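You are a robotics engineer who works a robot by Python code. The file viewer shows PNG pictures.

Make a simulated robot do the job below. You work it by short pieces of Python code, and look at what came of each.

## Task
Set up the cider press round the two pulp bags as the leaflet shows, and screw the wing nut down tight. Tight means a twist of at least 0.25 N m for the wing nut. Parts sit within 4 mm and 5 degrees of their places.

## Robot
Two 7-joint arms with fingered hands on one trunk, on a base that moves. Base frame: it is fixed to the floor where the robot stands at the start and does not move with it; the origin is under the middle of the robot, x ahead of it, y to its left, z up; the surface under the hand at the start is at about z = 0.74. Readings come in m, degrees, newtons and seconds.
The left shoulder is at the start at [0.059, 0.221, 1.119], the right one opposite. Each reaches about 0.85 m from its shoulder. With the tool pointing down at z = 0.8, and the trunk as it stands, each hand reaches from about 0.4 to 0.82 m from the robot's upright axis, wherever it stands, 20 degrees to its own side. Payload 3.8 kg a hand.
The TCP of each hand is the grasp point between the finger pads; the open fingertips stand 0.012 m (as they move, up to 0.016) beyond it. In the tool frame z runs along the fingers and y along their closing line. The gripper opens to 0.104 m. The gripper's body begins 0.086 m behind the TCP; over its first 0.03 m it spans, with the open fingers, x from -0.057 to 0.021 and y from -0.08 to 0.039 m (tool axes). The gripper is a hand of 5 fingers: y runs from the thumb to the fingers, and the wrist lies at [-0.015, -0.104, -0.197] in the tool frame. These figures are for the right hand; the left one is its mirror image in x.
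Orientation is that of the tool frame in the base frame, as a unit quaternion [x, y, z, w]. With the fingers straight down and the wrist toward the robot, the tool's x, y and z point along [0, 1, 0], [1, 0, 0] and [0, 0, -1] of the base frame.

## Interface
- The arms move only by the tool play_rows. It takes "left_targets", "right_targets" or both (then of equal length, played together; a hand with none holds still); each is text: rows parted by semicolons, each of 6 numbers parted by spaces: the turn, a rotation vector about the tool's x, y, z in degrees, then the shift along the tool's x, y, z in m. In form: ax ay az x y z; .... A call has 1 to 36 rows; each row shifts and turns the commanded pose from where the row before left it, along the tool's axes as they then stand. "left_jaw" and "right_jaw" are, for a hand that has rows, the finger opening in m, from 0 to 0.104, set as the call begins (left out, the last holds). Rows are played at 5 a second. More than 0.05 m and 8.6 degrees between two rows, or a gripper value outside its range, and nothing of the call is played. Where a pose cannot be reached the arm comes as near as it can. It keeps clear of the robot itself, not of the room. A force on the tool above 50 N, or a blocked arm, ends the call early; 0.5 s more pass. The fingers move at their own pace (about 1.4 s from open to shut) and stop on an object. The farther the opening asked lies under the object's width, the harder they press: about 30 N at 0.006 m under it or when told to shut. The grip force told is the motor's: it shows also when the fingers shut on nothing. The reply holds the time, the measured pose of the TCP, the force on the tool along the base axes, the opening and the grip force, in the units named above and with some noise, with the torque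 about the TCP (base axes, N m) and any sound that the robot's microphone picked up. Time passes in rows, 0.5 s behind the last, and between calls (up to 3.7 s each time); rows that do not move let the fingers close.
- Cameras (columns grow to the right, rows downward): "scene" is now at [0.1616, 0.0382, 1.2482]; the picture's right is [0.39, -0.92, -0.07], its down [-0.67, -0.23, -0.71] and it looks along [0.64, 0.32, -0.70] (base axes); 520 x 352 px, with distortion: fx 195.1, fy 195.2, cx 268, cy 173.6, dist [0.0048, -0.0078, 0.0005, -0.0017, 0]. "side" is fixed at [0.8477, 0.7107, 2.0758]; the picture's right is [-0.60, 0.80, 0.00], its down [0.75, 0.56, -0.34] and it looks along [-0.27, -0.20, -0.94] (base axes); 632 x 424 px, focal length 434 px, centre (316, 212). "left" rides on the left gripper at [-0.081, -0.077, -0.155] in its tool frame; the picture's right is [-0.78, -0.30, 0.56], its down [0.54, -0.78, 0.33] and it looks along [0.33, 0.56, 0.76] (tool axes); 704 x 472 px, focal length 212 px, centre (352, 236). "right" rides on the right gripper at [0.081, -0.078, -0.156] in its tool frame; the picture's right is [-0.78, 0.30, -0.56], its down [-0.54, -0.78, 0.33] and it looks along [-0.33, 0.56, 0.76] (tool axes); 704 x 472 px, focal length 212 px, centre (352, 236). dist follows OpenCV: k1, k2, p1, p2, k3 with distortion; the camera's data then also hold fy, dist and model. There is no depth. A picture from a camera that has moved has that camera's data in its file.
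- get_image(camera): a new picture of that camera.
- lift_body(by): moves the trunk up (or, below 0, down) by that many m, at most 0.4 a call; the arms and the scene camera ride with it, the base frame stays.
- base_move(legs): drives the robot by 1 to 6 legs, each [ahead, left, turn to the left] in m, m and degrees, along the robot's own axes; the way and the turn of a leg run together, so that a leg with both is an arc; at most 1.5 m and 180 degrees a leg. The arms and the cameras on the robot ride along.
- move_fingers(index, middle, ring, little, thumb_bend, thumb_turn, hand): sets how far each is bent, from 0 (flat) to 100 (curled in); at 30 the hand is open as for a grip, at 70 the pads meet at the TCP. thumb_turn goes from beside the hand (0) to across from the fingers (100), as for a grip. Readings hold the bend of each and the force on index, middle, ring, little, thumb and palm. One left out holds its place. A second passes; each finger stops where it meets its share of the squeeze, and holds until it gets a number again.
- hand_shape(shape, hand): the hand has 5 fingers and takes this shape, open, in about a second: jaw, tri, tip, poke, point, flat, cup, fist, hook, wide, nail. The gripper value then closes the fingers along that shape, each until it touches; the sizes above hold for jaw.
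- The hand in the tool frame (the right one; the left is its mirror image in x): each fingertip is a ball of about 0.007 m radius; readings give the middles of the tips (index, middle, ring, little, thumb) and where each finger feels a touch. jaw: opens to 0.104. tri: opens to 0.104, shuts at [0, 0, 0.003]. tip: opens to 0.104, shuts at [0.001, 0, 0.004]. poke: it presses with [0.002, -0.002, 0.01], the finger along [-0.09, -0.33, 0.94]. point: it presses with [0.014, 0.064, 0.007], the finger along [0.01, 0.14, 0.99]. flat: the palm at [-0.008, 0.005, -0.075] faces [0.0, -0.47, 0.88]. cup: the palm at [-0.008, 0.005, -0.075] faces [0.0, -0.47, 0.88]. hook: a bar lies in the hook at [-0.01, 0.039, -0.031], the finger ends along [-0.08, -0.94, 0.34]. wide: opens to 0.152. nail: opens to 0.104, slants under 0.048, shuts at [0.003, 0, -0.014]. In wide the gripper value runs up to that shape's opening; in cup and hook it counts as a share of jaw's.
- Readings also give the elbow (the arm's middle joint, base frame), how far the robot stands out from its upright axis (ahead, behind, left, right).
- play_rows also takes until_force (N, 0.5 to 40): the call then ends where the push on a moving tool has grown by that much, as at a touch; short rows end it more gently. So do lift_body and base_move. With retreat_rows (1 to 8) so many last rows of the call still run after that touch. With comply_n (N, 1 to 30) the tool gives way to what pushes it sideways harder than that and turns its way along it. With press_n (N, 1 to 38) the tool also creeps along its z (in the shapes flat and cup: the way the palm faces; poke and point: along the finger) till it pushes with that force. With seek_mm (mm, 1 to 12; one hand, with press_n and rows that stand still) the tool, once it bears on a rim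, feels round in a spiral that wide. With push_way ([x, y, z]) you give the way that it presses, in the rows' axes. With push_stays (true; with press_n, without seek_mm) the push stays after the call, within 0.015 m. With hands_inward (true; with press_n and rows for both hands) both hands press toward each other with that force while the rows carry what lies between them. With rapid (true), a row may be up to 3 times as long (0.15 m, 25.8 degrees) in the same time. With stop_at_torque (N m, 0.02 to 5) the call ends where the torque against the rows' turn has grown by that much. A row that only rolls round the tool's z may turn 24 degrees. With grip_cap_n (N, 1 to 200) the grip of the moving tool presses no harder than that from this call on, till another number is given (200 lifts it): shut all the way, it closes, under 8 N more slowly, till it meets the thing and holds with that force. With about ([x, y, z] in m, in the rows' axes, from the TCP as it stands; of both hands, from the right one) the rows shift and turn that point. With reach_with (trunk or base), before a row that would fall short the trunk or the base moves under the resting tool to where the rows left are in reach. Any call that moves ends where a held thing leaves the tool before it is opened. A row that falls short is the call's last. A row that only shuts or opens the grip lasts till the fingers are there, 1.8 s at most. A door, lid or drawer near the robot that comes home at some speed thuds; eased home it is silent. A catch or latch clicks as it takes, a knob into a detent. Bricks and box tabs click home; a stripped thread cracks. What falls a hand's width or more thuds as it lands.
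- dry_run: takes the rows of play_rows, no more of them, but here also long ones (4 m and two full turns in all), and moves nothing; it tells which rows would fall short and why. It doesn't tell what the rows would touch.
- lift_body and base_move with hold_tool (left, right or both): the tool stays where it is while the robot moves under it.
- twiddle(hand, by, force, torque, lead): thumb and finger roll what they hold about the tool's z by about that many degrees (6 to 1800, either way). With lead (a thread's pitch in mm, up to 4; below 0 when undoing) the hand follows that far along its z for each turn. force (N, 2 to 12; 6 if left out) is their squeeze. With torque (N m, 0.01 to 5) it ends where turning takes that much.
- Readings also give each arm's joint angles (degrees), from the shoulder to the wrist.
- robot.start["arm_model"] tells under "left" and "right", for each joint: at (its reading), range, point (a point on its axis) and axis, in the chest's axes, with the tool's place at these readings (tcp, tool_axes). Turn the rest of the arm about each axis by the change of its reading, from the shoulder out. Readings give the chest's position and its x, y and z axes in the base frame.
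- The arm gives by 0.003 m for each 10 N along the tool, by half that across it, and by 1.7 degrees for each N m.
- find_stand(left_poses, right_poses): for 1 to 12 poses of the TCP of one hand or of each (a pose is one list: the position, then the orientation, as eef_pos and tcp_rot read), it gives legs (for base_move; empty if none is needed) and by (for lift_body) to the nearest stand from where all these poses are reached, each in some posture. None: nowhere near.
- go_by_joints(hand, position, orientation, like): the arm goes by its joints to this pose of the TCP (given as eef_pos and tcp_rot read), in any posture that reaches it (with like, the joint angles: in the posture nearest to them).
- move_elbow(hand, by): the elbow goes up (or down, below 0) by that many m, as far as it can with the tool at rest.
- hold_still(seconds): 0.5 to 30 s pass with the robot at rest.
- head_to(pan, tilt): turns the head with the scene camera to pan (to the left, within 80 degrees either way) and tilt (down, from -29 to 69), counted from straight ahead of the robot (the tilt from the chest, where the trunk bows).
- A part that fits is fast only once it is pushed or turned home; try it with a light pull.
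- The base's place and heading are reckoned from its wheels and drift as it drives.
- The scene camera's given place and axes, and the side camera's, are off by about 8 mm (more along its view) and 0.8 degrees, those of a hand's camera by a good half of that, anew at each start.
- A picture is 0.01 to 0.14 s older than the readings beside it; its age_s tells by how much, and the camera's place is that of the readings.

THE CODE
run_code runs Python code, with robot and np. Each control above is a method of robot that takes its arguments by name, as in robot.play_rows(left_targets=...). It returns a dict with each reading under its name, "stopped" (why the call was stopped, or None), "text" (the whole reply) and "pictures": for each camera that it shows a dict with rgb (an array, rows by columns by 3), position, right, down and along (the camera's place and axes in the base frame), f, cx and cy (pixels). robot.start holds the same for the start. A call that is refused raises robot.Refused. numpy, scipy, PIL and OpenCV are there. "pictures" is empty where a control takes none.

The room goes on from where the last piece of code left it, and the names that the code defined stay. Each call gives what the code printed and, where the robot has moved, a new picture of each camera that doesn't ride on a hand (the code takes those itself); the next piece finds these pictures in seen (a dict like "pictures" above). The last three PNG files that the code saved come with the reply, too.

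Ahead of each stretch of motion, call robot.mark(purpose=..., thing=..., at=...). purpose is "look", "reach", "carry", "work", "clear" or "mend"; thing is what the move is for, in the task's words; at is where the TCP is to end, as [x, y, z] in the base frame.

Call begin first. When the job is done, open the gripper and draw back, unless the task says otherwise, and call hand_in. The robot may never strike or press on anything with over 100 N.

Request:
begin()

```text
The code runs in /workdir/runs/start0.
time_s: 0.0
left_eef_pos: [0.3775, 0.402, 1.1114]
left_tcp_rot: [0.707, 0.708, 0.0, 0.0]
left_contact_force: [1.1, 0.0, -0.3]
left_moment: [0.01, -0.02, -0.01]
left_gripper_width: 0.1036
left_grip_force: 0.1
left_shape: jaw
left_bend: [30.0, 30.0, 30.0, 30.0, 30.0, 97.0]
left_finger forces: [0.0, 0.1, 0.0, 0.0, 0.0, 0.1]
left_fingertips: [[-0.006, 0.0578, 0.0031], [0.0118, 0.0592, 0.004], [0.0282, 0.0601, -0.0004], [0.0434, 0.0571, -0.0188], [-0.0006, -0.0596, 0.0021]]
left_joint angles: [-21.7, 78.2, 75.0, 123.5, 89.7, -97.3, 22.2]
left_elbow: [0.0476, 0.5107, 1.0892]
right_eef_pos: [0.4228, 0.0818, 1.178]
right_tcp_rot: [0.707, 0.707, 0.0, 0.0]
right_contact_force: [-0.1, 0.3, 0.5]
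right_moment: [0.01, 0.02, 0.03]
right_gripper_width: 0.1036
right_grip_force: 0.0
right_shape: jaw
right_bend: [30.0, 30.0, 30.0, 30.0, 30.0, 97.0]
right_finger forces: [0.0, 0.0, 0.1, 0.0, 0.0, 0.0]
right_fingertips: [[0.006, 0.0583, 0.0029], [-0.0113, 0.0589, 0.004], [-0.0273, 0.0587, -0.0001], [-0.0431, 0.0572, -0.0186], [-0.0003, -0.0594, 0.0026]]
right_joint angles: [133.8, 11.3, -79.0, 94.7, -92.2, 100.6, -97.1]
right_elbow: [0.2993, -0.2519, 1.2878]
trunk travel left (down, up): [-0.2, 0.256]
robot x, y, heading: [0.0002, -0.005, 0.2]
stands out: [0.499, 0.316, 0.577, 0.31]
chest position: [0.0194, 0.0002, 1.1261]
chest axes: [[0.9851, 0.0, -0.1721], [0.0, 1.0, -0.0001], [0.1721, 0.0001, 0.9851]]
head pan, tilt: [23.2, 35.6]
at 0 s; pictures: scene, side
```

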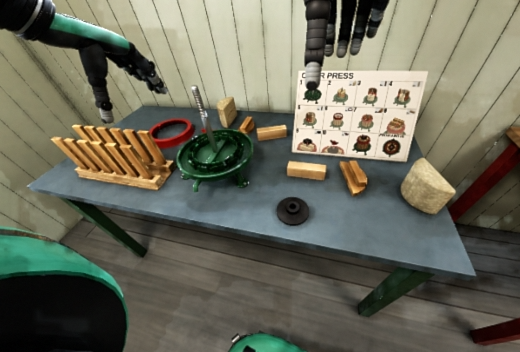

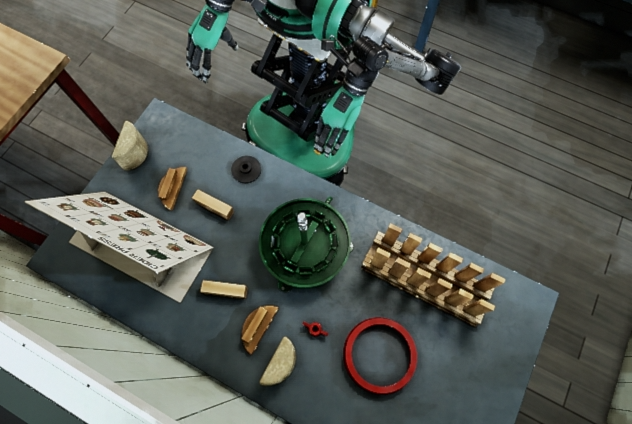

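```python
from PIL import Image
import os, time
print(os.getcwd())
print(robot.start.keys())
def save(p, name, box=None, s=1):
    im = Image.fromarray(p['rgb'] if isinstance(p, dict) else p)
    if box: im = im.crop(box)
    if s!=1: im = im.resize((int(im.width*s), int(im.height*s)), Image.LANCZOS)
    im.save(name)
P0 = robot.start['pictures']
for k,v in P0.items(): print(k, {a:b for a,b in v.items() if a!='rgb'})
r = robot.get_image(camera='right'); R0=r['pictures']['right']
print(r['text'])
l = robot.get_image(camera='left'); L0=l['pictures']['left']
save(P0['scene'],'a.png',(285,60,435,170),7)
save(R0,'b.png',None,2); save(L0,'c.png',None,2)
print(robot.start['arm_model'])
```

```text
/workdir/runs/start0
dict_keys(['stopped', 'text', 'time_s', 'left_eef_pos', 'left_tcp_rot', 'left_contact_force', 'left_moment', 'left_gripper_width', 'left_grip_force', 'left_shape', 'left_bend', 'left_finger forces', 'left_fingertips', 'left_joint angles', 'left_elbow', 'right_eef_pos', 'right_tcp_rot', 'right_contact_force', 'right_moment', 'right_gripper_width', 'right_grip_force', 'right_shape', 'right_bend', 'right_finger forces', 'right_fingertips', 'right_joint angles', 'right_elbow', 'trunk travel left (down, up)', 'robot x, y, heading', 'stands out', 'chest position', 'chest axes', 'head pan, tilt', 'pictures', 'arm_model'])
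scene {'position': array([0.1616, 0.0382, 1.2482]), 'right': array([ 0.3887, -0.9188, -0.0678]), 'down': array([-0.6672, -0.23  , -0.7085]), 'along': array([ 0.6354,  0.3207, -0.7025]), 'f': 195.1, 'cx': 268.0, 'cy': 173.6, 'fy': 195.2, 'dist': array([ 0.0048, -0.0078,  0.0005, -0.0017,  0.    ]), 'model': 'radial', 'age_s': 0.052}
right {'position': array([0.3458, 0.1631, 1.3344]), 'right': array([ 0.2988, -0.7757,  0.5558]), 'down': array([-0.7762, -0.5364, -0.3314]), 'along': array([ 0.5551, -0.3324, -0.7625]), 'f': 211.9, 'cx': 352.0, 'cy': 236.0, 'age_s': 0.028}
left {'position': array([0.301 , 0.3212, 1.2666]), 'right': array([-0.2975, -0.7753, -0.5573]), 'down': array([-0.7763,  0.5362, -0.3315]), 'along': array([ 0.5557,  0.334 , -0.7613]), 'f': 211.9, 'cx': 352.0, 'cy': 236.0, 'age_s': 0.031}
side {'position': array([0.8477, 0.7107, 2.0758]), 'right': array([-0.5997,  0.8002,  0.    ]), 'down': array([ 0.7538,  0.5649, -0.3356]), 'along': array([-0.2686, -0.2013, -0.942 ]), 'f': 434.2, 'cx': 316.0, 'cy': 212.0, 'age_s': 0.05}
taken
{'left': {'at': [-21.73, 78.18, 75.0, 123.49, 89.7, -97.33, 22.19], 'range': [[-66.0, 170.0], [-23.0, 147.0], [-147.0, 147.0], [2.0, 144.0], [-164.0, 164.0], [-115.0, 115.0], [-172.0, 172.0]], 'point': [[0.0397, 0.1519, 0.0002], [0.0397, 0.2209, 0.0003], [0.0331, 0.3067, -0.0164], [0.035, 0.5126, -0.0321], [0.0989, 0.5006, 0.0555], [0.218, 0.4169, 0.2244], [0.2581, 0.4169, 0.1869]], 'axis': [[0.0, -1.0, -0.0001], [0.929, 0.0001, -0.37], [0.0758, -0.9788, 0.1902], [0.8036, -0.0529, -0.5928], [-0.5341, 0.3752, -0.7576], [-0.2583, -0.9257, -0.2764], [-0.7302, -0.0002, 0.6832]], 'slides': [False, False, False, False, False, False, False], 'tcp': [0.3548, 0.402, 0.0481], 'tool_axes': [[0.0003, 1.0, 0.0007], [0.9851, -0.0005, 0.172], [0.172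, 0.0006, -0.9851]]}, 'right': {'at': [133.76, 11.3, -79.02, 94.74, -92.2, 100.55, -97.08], 'range': [[-66.0, 170.0], [-23.0, 147.0], [-147.0, 147.0], [2.0, 144.0], [-164.0, 164.0], [-115.0, 115.0], [-172.0, 172.0]], 'point': [[0.0397, -0.1522, 0.0002], [0.0397, -0.2213, 0.0002], [0.1018, -0.2384, 0.0596], [0.2467, -0.25, 0.2063], [0.2622, -0.1511, 0.2494], [0.2507, 0.0665, 0.2971], [0.2909, 0.0665, 0.2595]], 'axis': [[0.0, -1.0, -0.0001], [0.6918, 0.0001, -0.7221], [0.7081, -0.1961, 0.6784], [-0.7061, -0.1869, 0.683], [-0.0514, 0.9755, 0.2138], [-0.6785, 0.123, -0.7242], [0.7298, 0.0006, -0.6837]], 'slides': [False, False, False, False, False, False, False], 'tcp': [0.3874, 0.0816, 0.1207], 'tool_axes': [[-0.0006, 1.0, 0.0002], [0.9852, 0.0006, 0.1714], [0.1714, 0.0003, -0.9852]]}}
at 0 s; pictures: a.png, b.png, c.png
```

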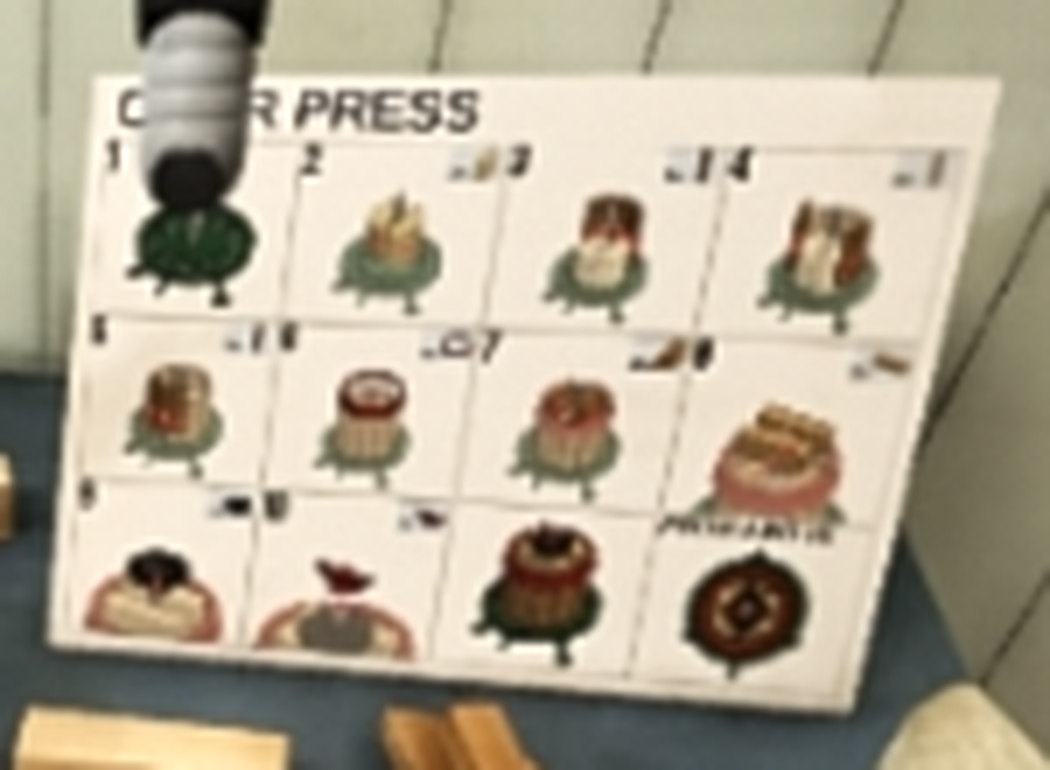

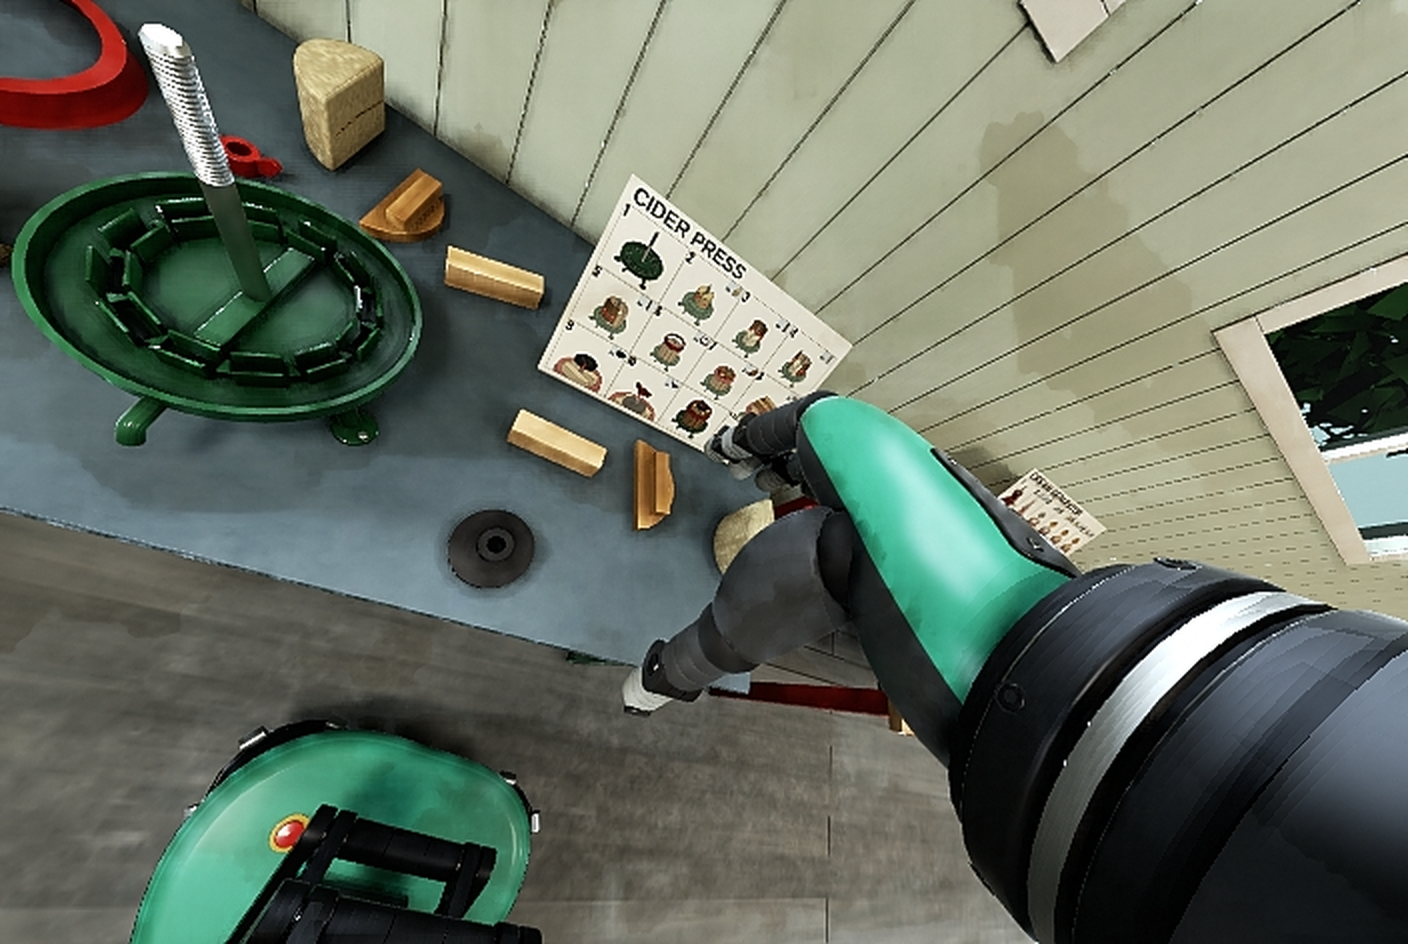

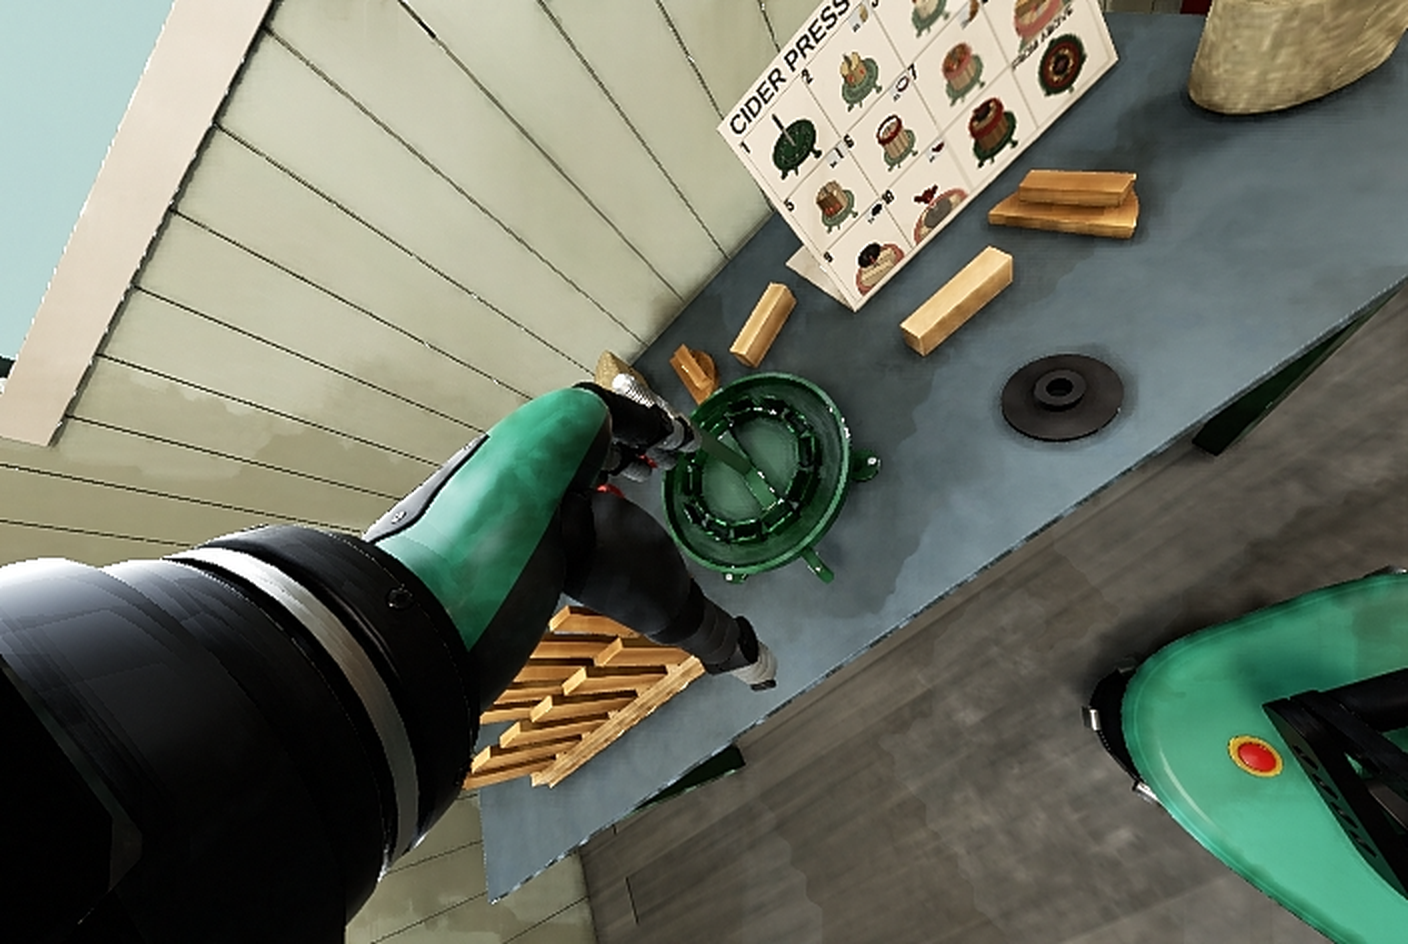

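```python
import cv2
def avg(cam,n=8):
    ps=[robot.get_image(camera=cam)['pictures'][cam] for _ in range(n)]
    p=dict(ps[-1]); p['rgb']=np.mean([q['rgb'].astype(float) for q in ps],0).round().astype(np.uint8)
    for k in ['position','right','down','along']: p[k]=np.mean([q[k] for q in ps],0)
    return p
R0=avg('right'); L0=avg('left'); S0=avg('scene'); D0=avg('side')
def rect(p,quad,W,H,name):
    M=cv2.getPerspectiveTransform(np.float32(quad),np.float32([[0,0],[W,0],[W,H],[0,H]]))
    im=cv2.warpPerspective(p['rgb'],M,(W,H),flags=cv2.INTER_CUBIC)
    Image.fromarray(im).save(name)
save(L0,'a.png',(350,0,570,160),6)
save(R0,'b.png',(260,80,440,240),7)
save(D0,'c.png',(180,140,540,410),4)
```

```text
at 0 s; pictures: a.png, b.png, c.png
```

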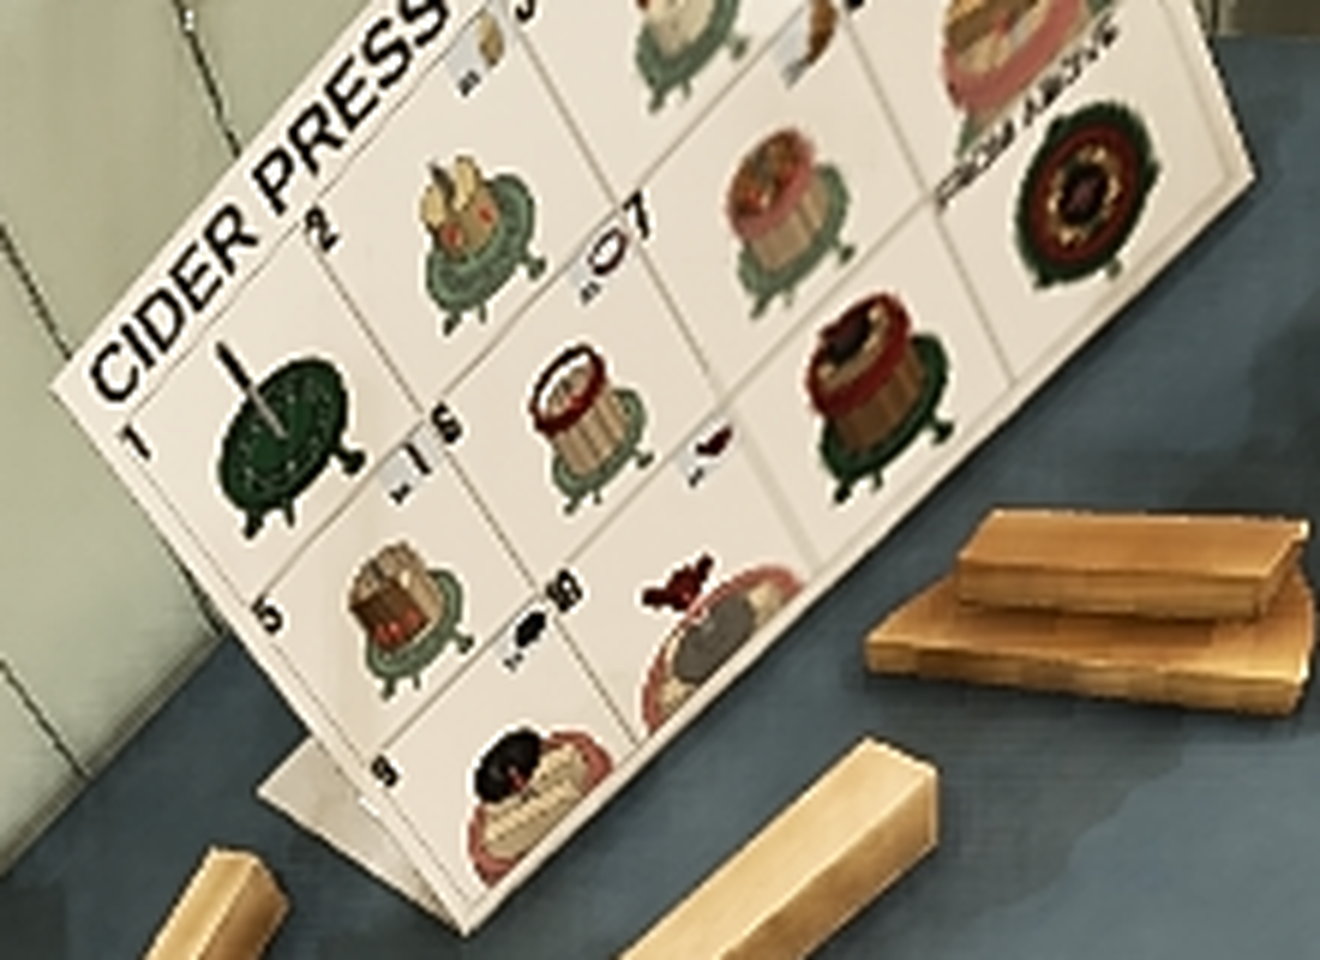

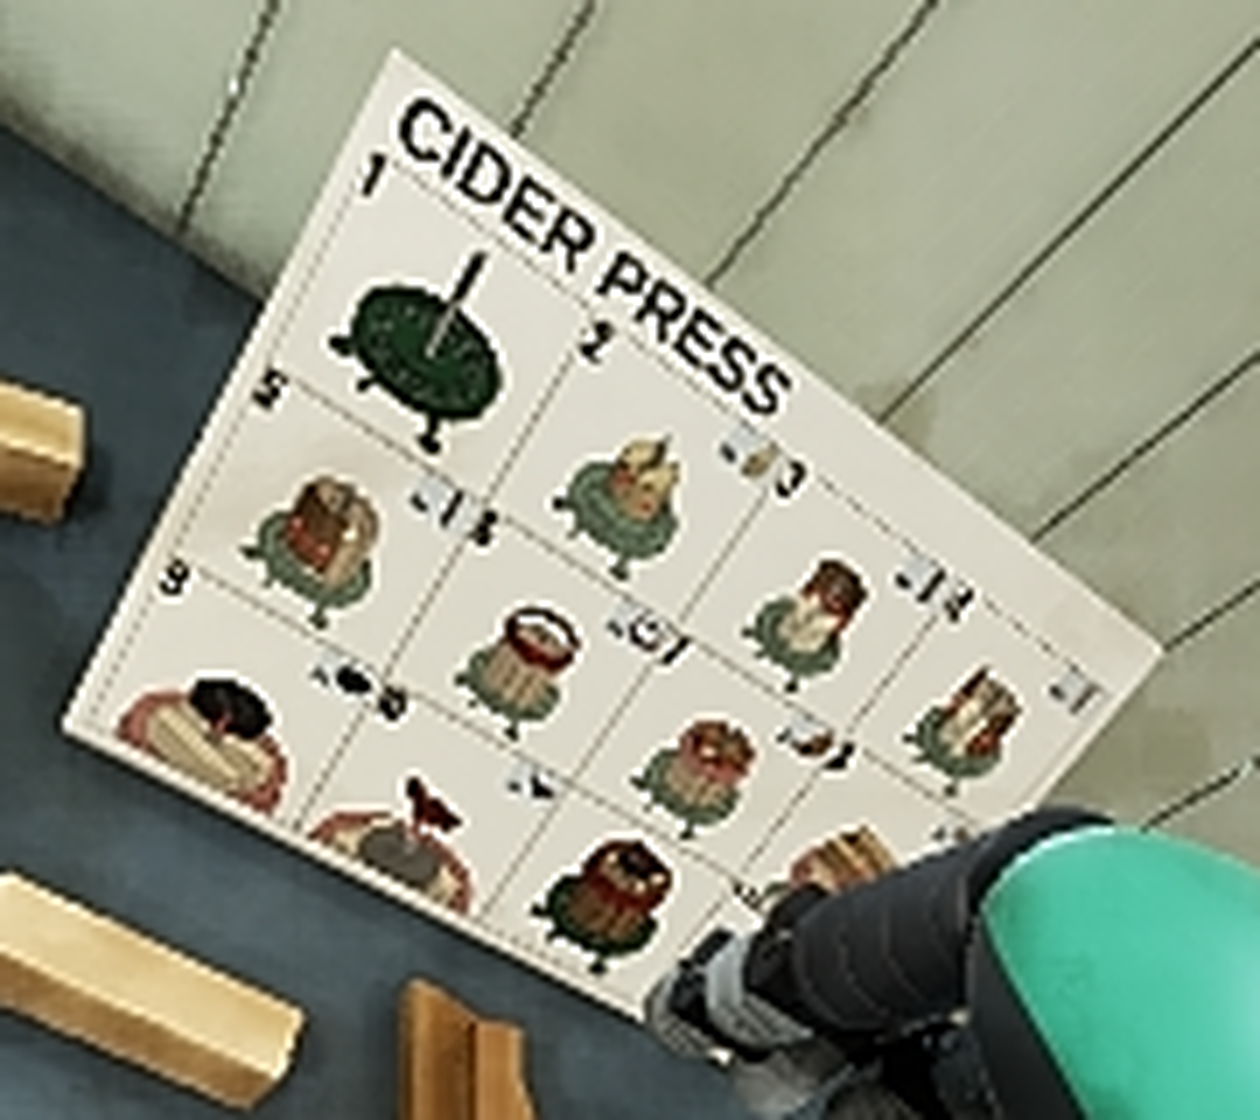

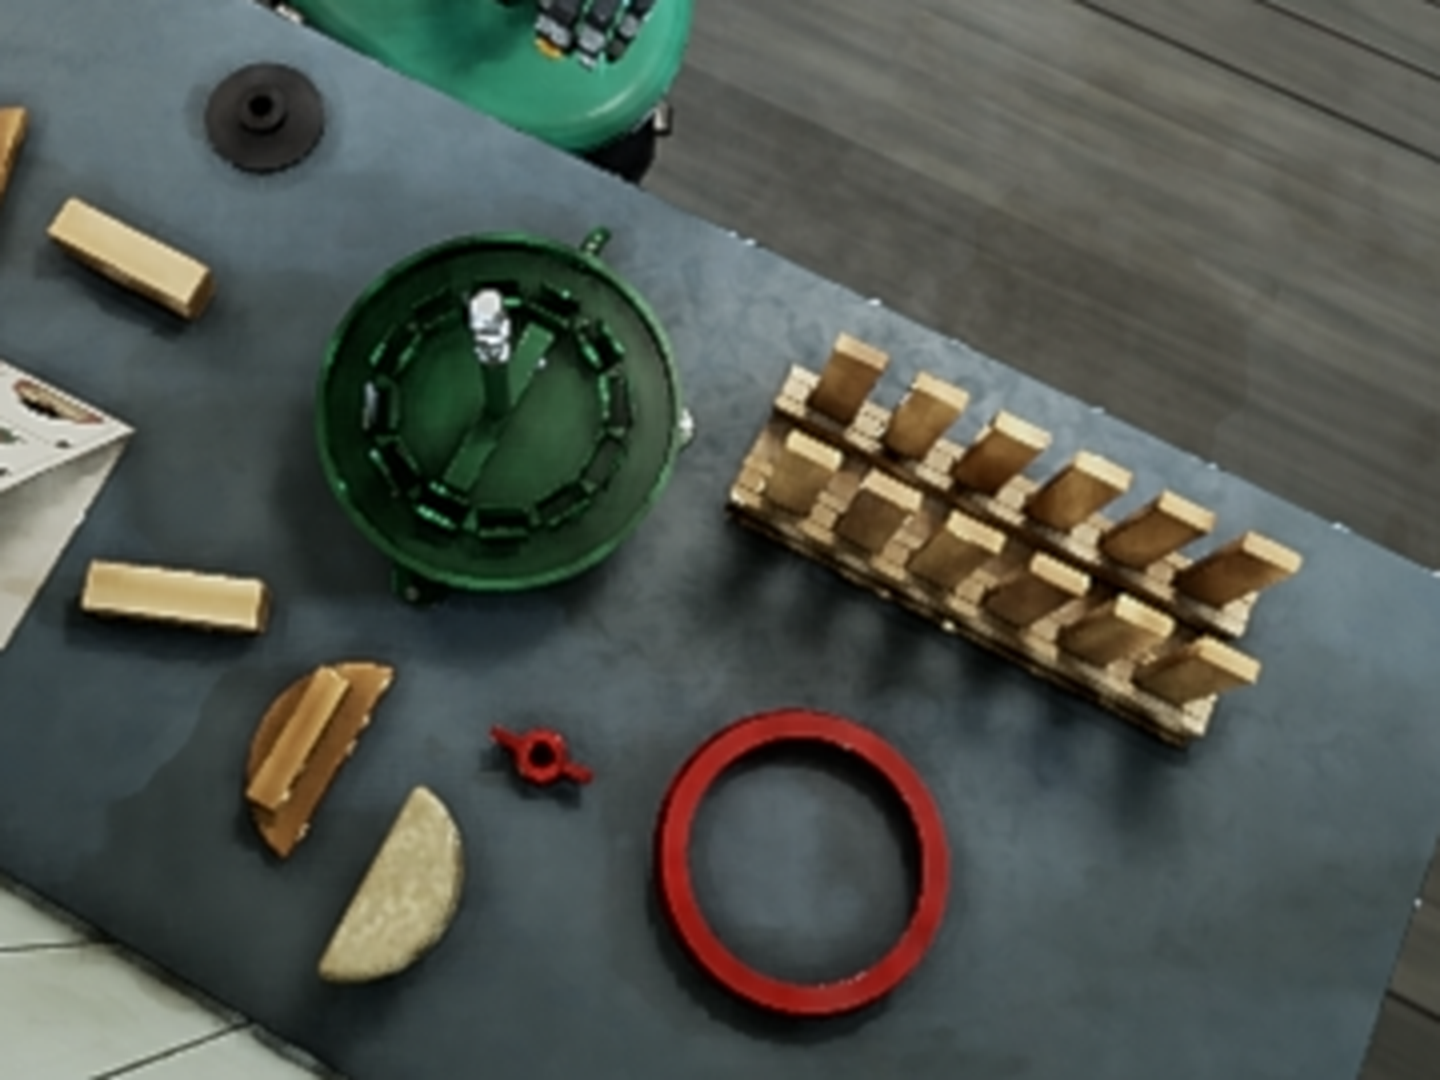

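```python
from scipy.spatial.transform import Rotation as Rot
from scipy.optimize import least_squares
from PIL import ImageDraw, ImageFont
np.set_printoptions(precision=4, suppress=True, linewidth=150)
def camR(p):
    M=np.array([p['right'],p['down'],p['along']],float)
    U,_,Vt=np.linalg.svd(M); return U@Vt
def proj(p,X):
    X=np.asarray(X,float); c=(X-p['position'])@camR(p).T
    x=c[...,0]/c[...,2]; y=c[...,1]/c[...,2]
    if 'dist' in p:
        k1,k2,p1,p2,k3=p['dist']; r2=x*x+y*y; k=1+k1*r2+k2*r2*r2+k3*r2**3
        x,y=x*k+2*p1*x*y+p2*(r2+2*x*x), y*k+p1*(r2+2*y*y)+2*p2*x*y
    return np.stack([p['f']*x+p['cx'],p.get('fy',p['f'])*y+p['cy']],-1)
def ray(p,uv):
    u,v=uv; x=(u-p['cx'])/p['f']; y=(v-p['cy'])/p.get('fy',p['f'])
    if 'dist' in p:
        x,y=cv2.undistortPoints(np.array([[[x,y]]],float),np.eye(3),np.array(p['dist']))[0,0]
    d=camR(p).T@np.array([x,y,1.]); return d/np.linalg.norm(d)
def onz(p,uv,z):
    d=ray(p,uv); return p['position']+d*(z-p['position'][2])/d[2]
def tri(obs):
    A=np.zeros((3,3));b=np.zeros(3)
    for p,uv in obs:
        d=ray(p,uv);M=np.eye(3)-np.outer(d,d);A+=M;b+=M@p['position']
    X=np.linalg.solve(A,b)
    return X,[np.round(proj(p,X)-uv,1) for p,uv in obs]
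# pixel convention: continuous coords, pixel i covers [i,i+1]
def zoom(p,name,box,s,grid=10,pts=None,lines=None,gain=1.0,gamma=1.0):
    a=p['rgb'].astype(float)/255
    a=np.clip((a*gain),0,1)**gamma
    im=Image.fromarray((a*255).astype(np.uint8)).crop(box); im=im.resize((int(im.width*s),int(im.height*s)),Image.BICUBIC)
    d=ImageDraw.Draw(im)
    if grid:
        for u in range((box[0]//grid+1)*grid,box[2],grid):
            d.line([((u-box[0])*s,0),((u-box[0])*s,8)],fill=(255,255,0)); d.text(((u-box[0])*s+2,8),str(u),fill=(255,255,0))
        for v in range((box[1]//grid+1)*grid,box[3],grid):
            d.line([(0,(v-box[1])*s),(8,(v-box[1])*s)],fill=(255,255,0)); d.text((10,(v-box[1])*s-5),str(v),fill=(255,255,0))
    if pts is not None:
        for q in proj(p,np.array(pts)):
            x,y=(q[0]-box[0])*s,(q[1]-box[1])*s; d.ellipse([x-2,y-2,x+2,y+2],fill=(255,0,255))
    if lines is not None:
        for L in lines:
            q=(proj(p,np.array(L))-box[:2])*s; d.line([tuple(t) for t in q],fill=(255,0,255),width=1)
    if name: im.save(name)
    return im
zoom(R0,'a.png',(0,0,240,240),6,20,gamma=0.7)
zoom(L0,'b.png',(290,130,470,310),7,20,gamma=0.7)
zoom(S0,'c.png',(30,70,310,220),5,20,gamma=0.8)
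```

```text
at 0 s; pictures: a.png, b.png, c.png
```

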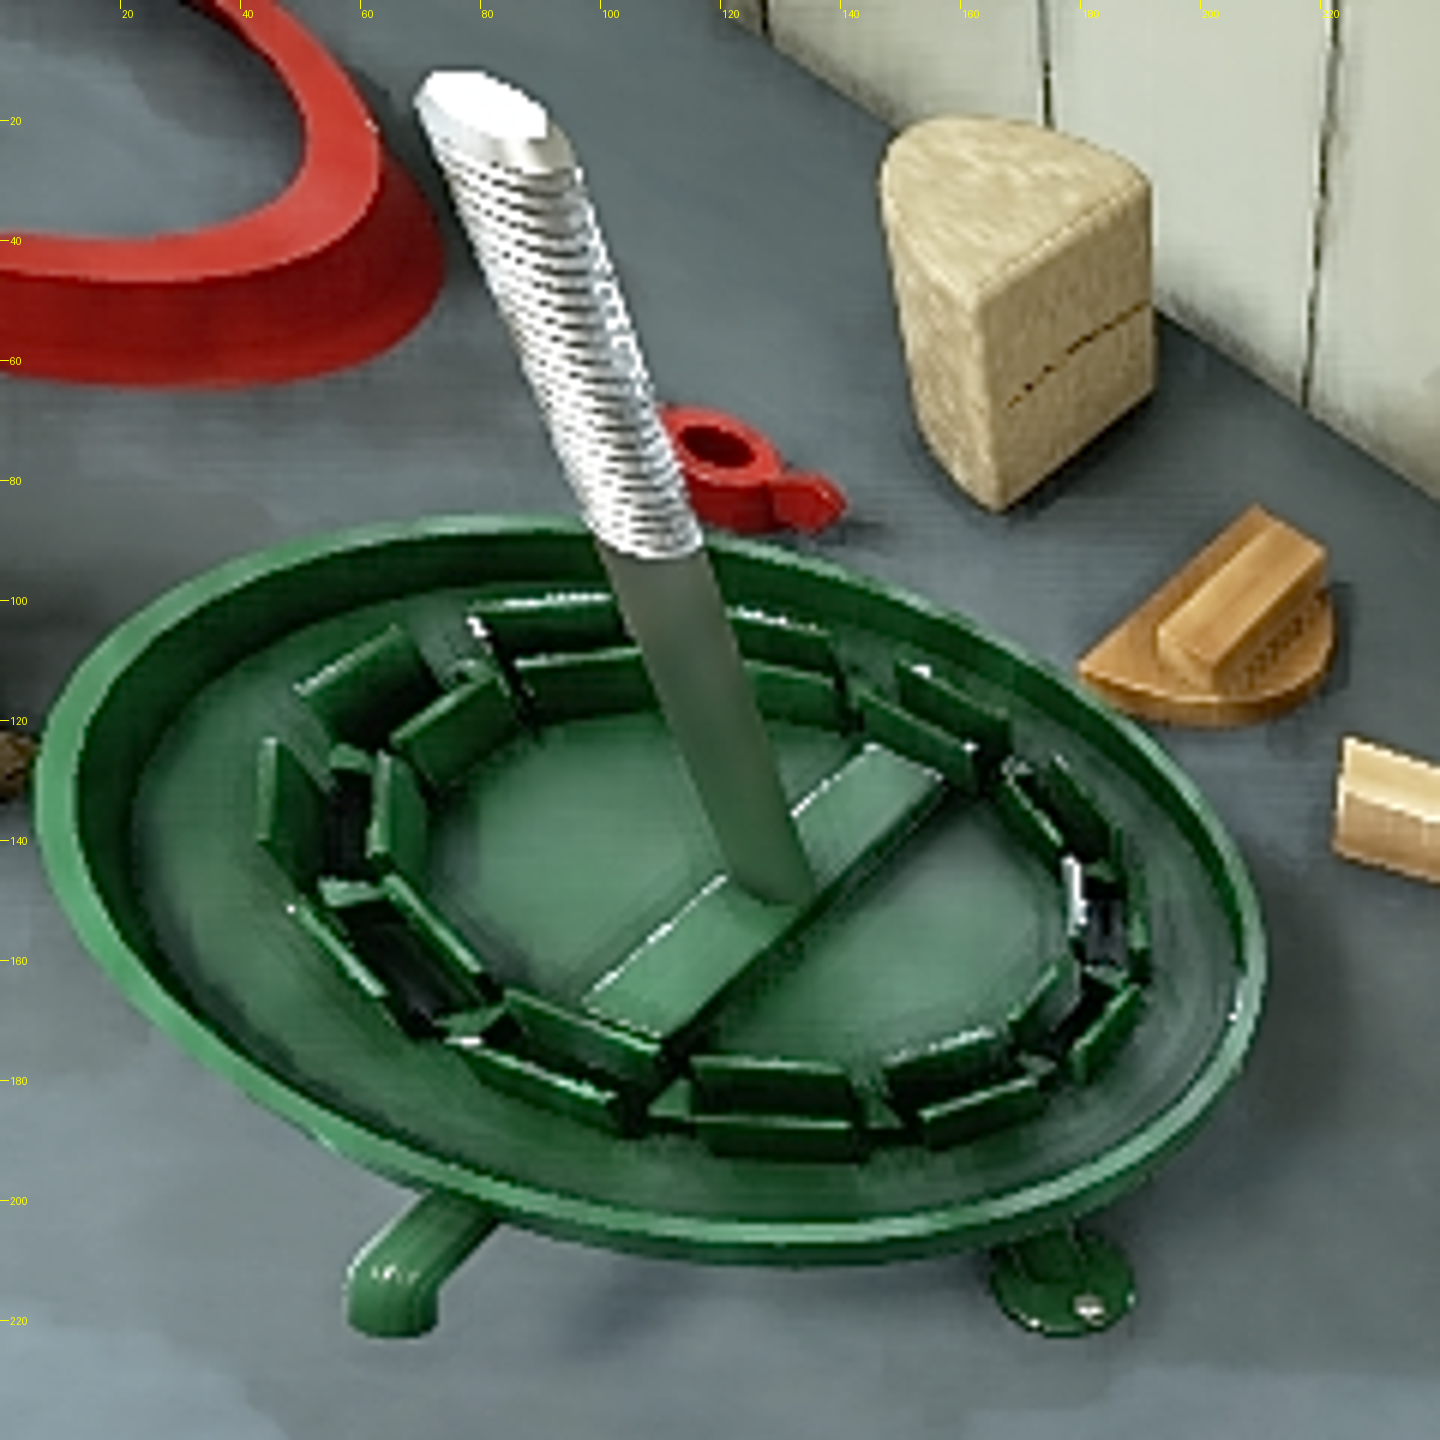

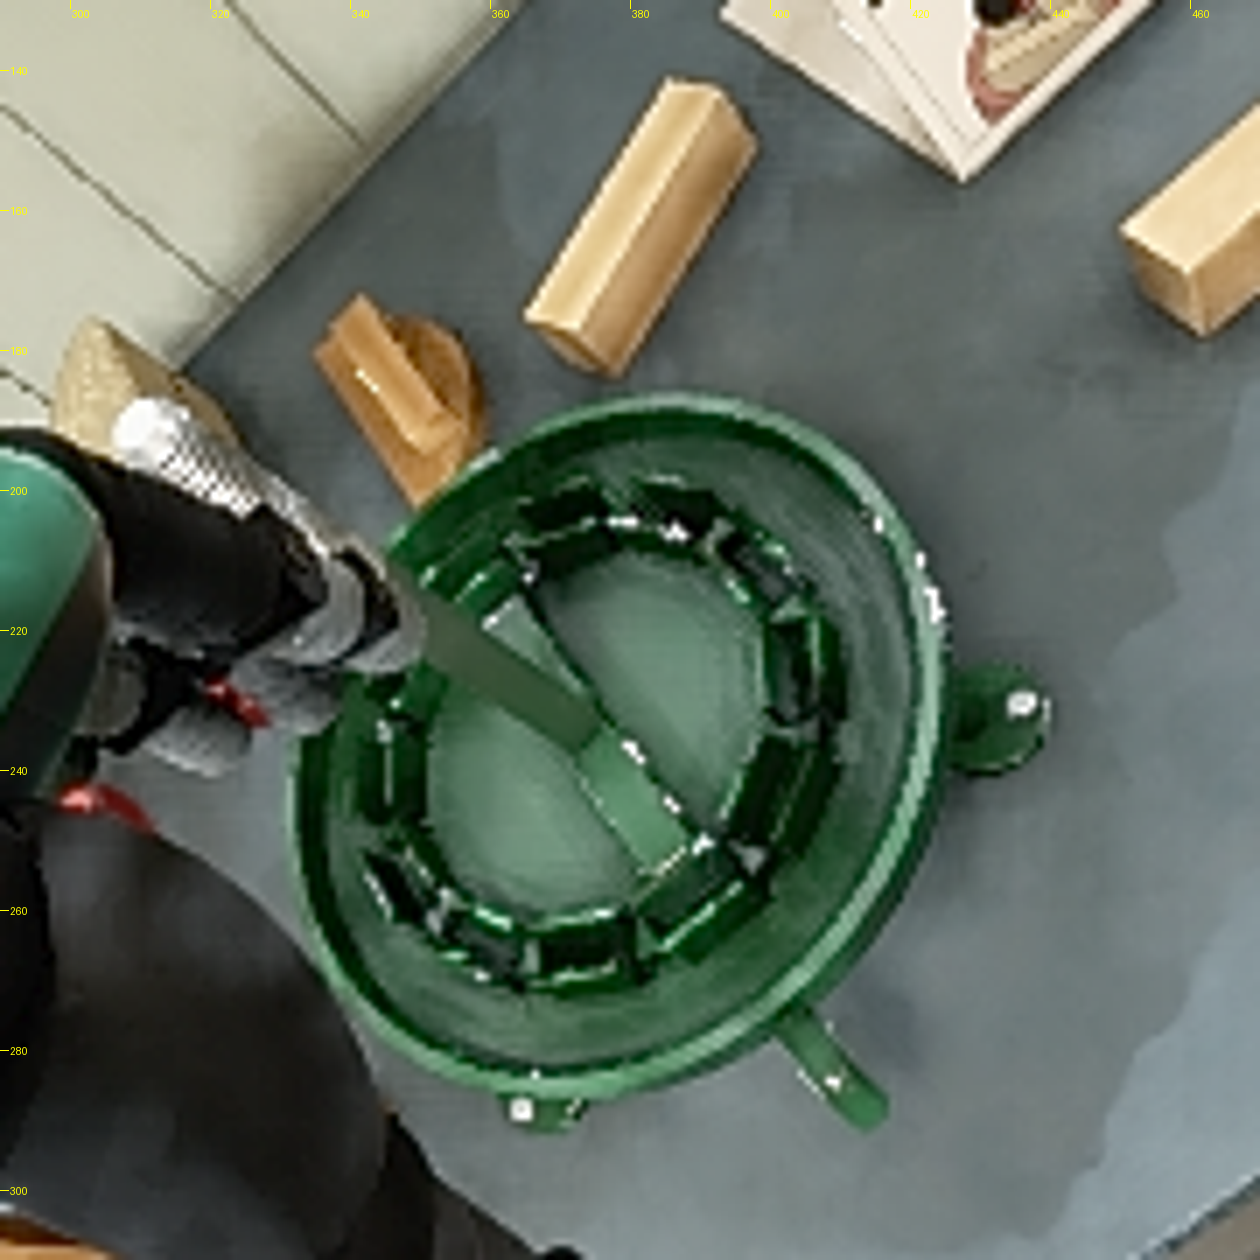

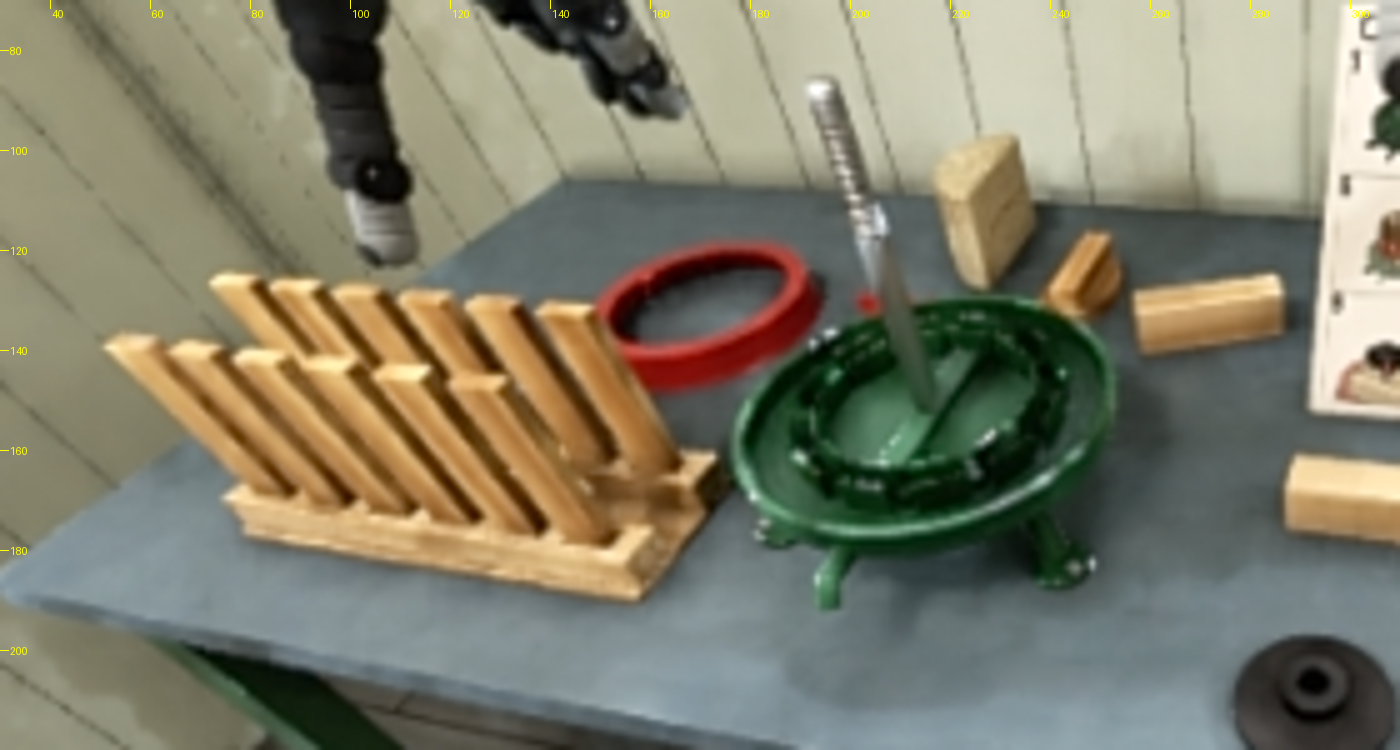

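```python
print(tri([(R0,(80.5,17.2)),(L0,(310,190.7)),(S0,(194.4,87.4)),(D0,(301.75,216.25))]))
print(tri([(R0,(80.5,17.2)),(L0,(310,190.7))]))
print(tri([(R0,(128.3,146.7)),(L0,(373.6,234))]))
zoom(R0,'a.png',(200,100,420,310),6,20,gamma=0.8)
zoom(L0,'b.png',(420,0,704,240),5,20,gamma=0.8)
zoom(D0,'c.png',(10,100,280,310),5,20,gamma=0.8)
```

```text
(array([0.5897, 0.4642, 1.0499]), [array([3.7, 3.3]), array([-1.1,  2.4]), array([-2. , -0.5]), array([-2.8,  0. ])])
(array([0.5792, 0.4545, 1.0614]), [array([0.5, 1.6]), array([-0.7, -0.3])])
(array([0.5732, 0.4488, 0.8498]), [array([-0. , -0.2]), array([0.1, 0.1])])
at 0 s; pictures: a.png, b.png, c.png
```

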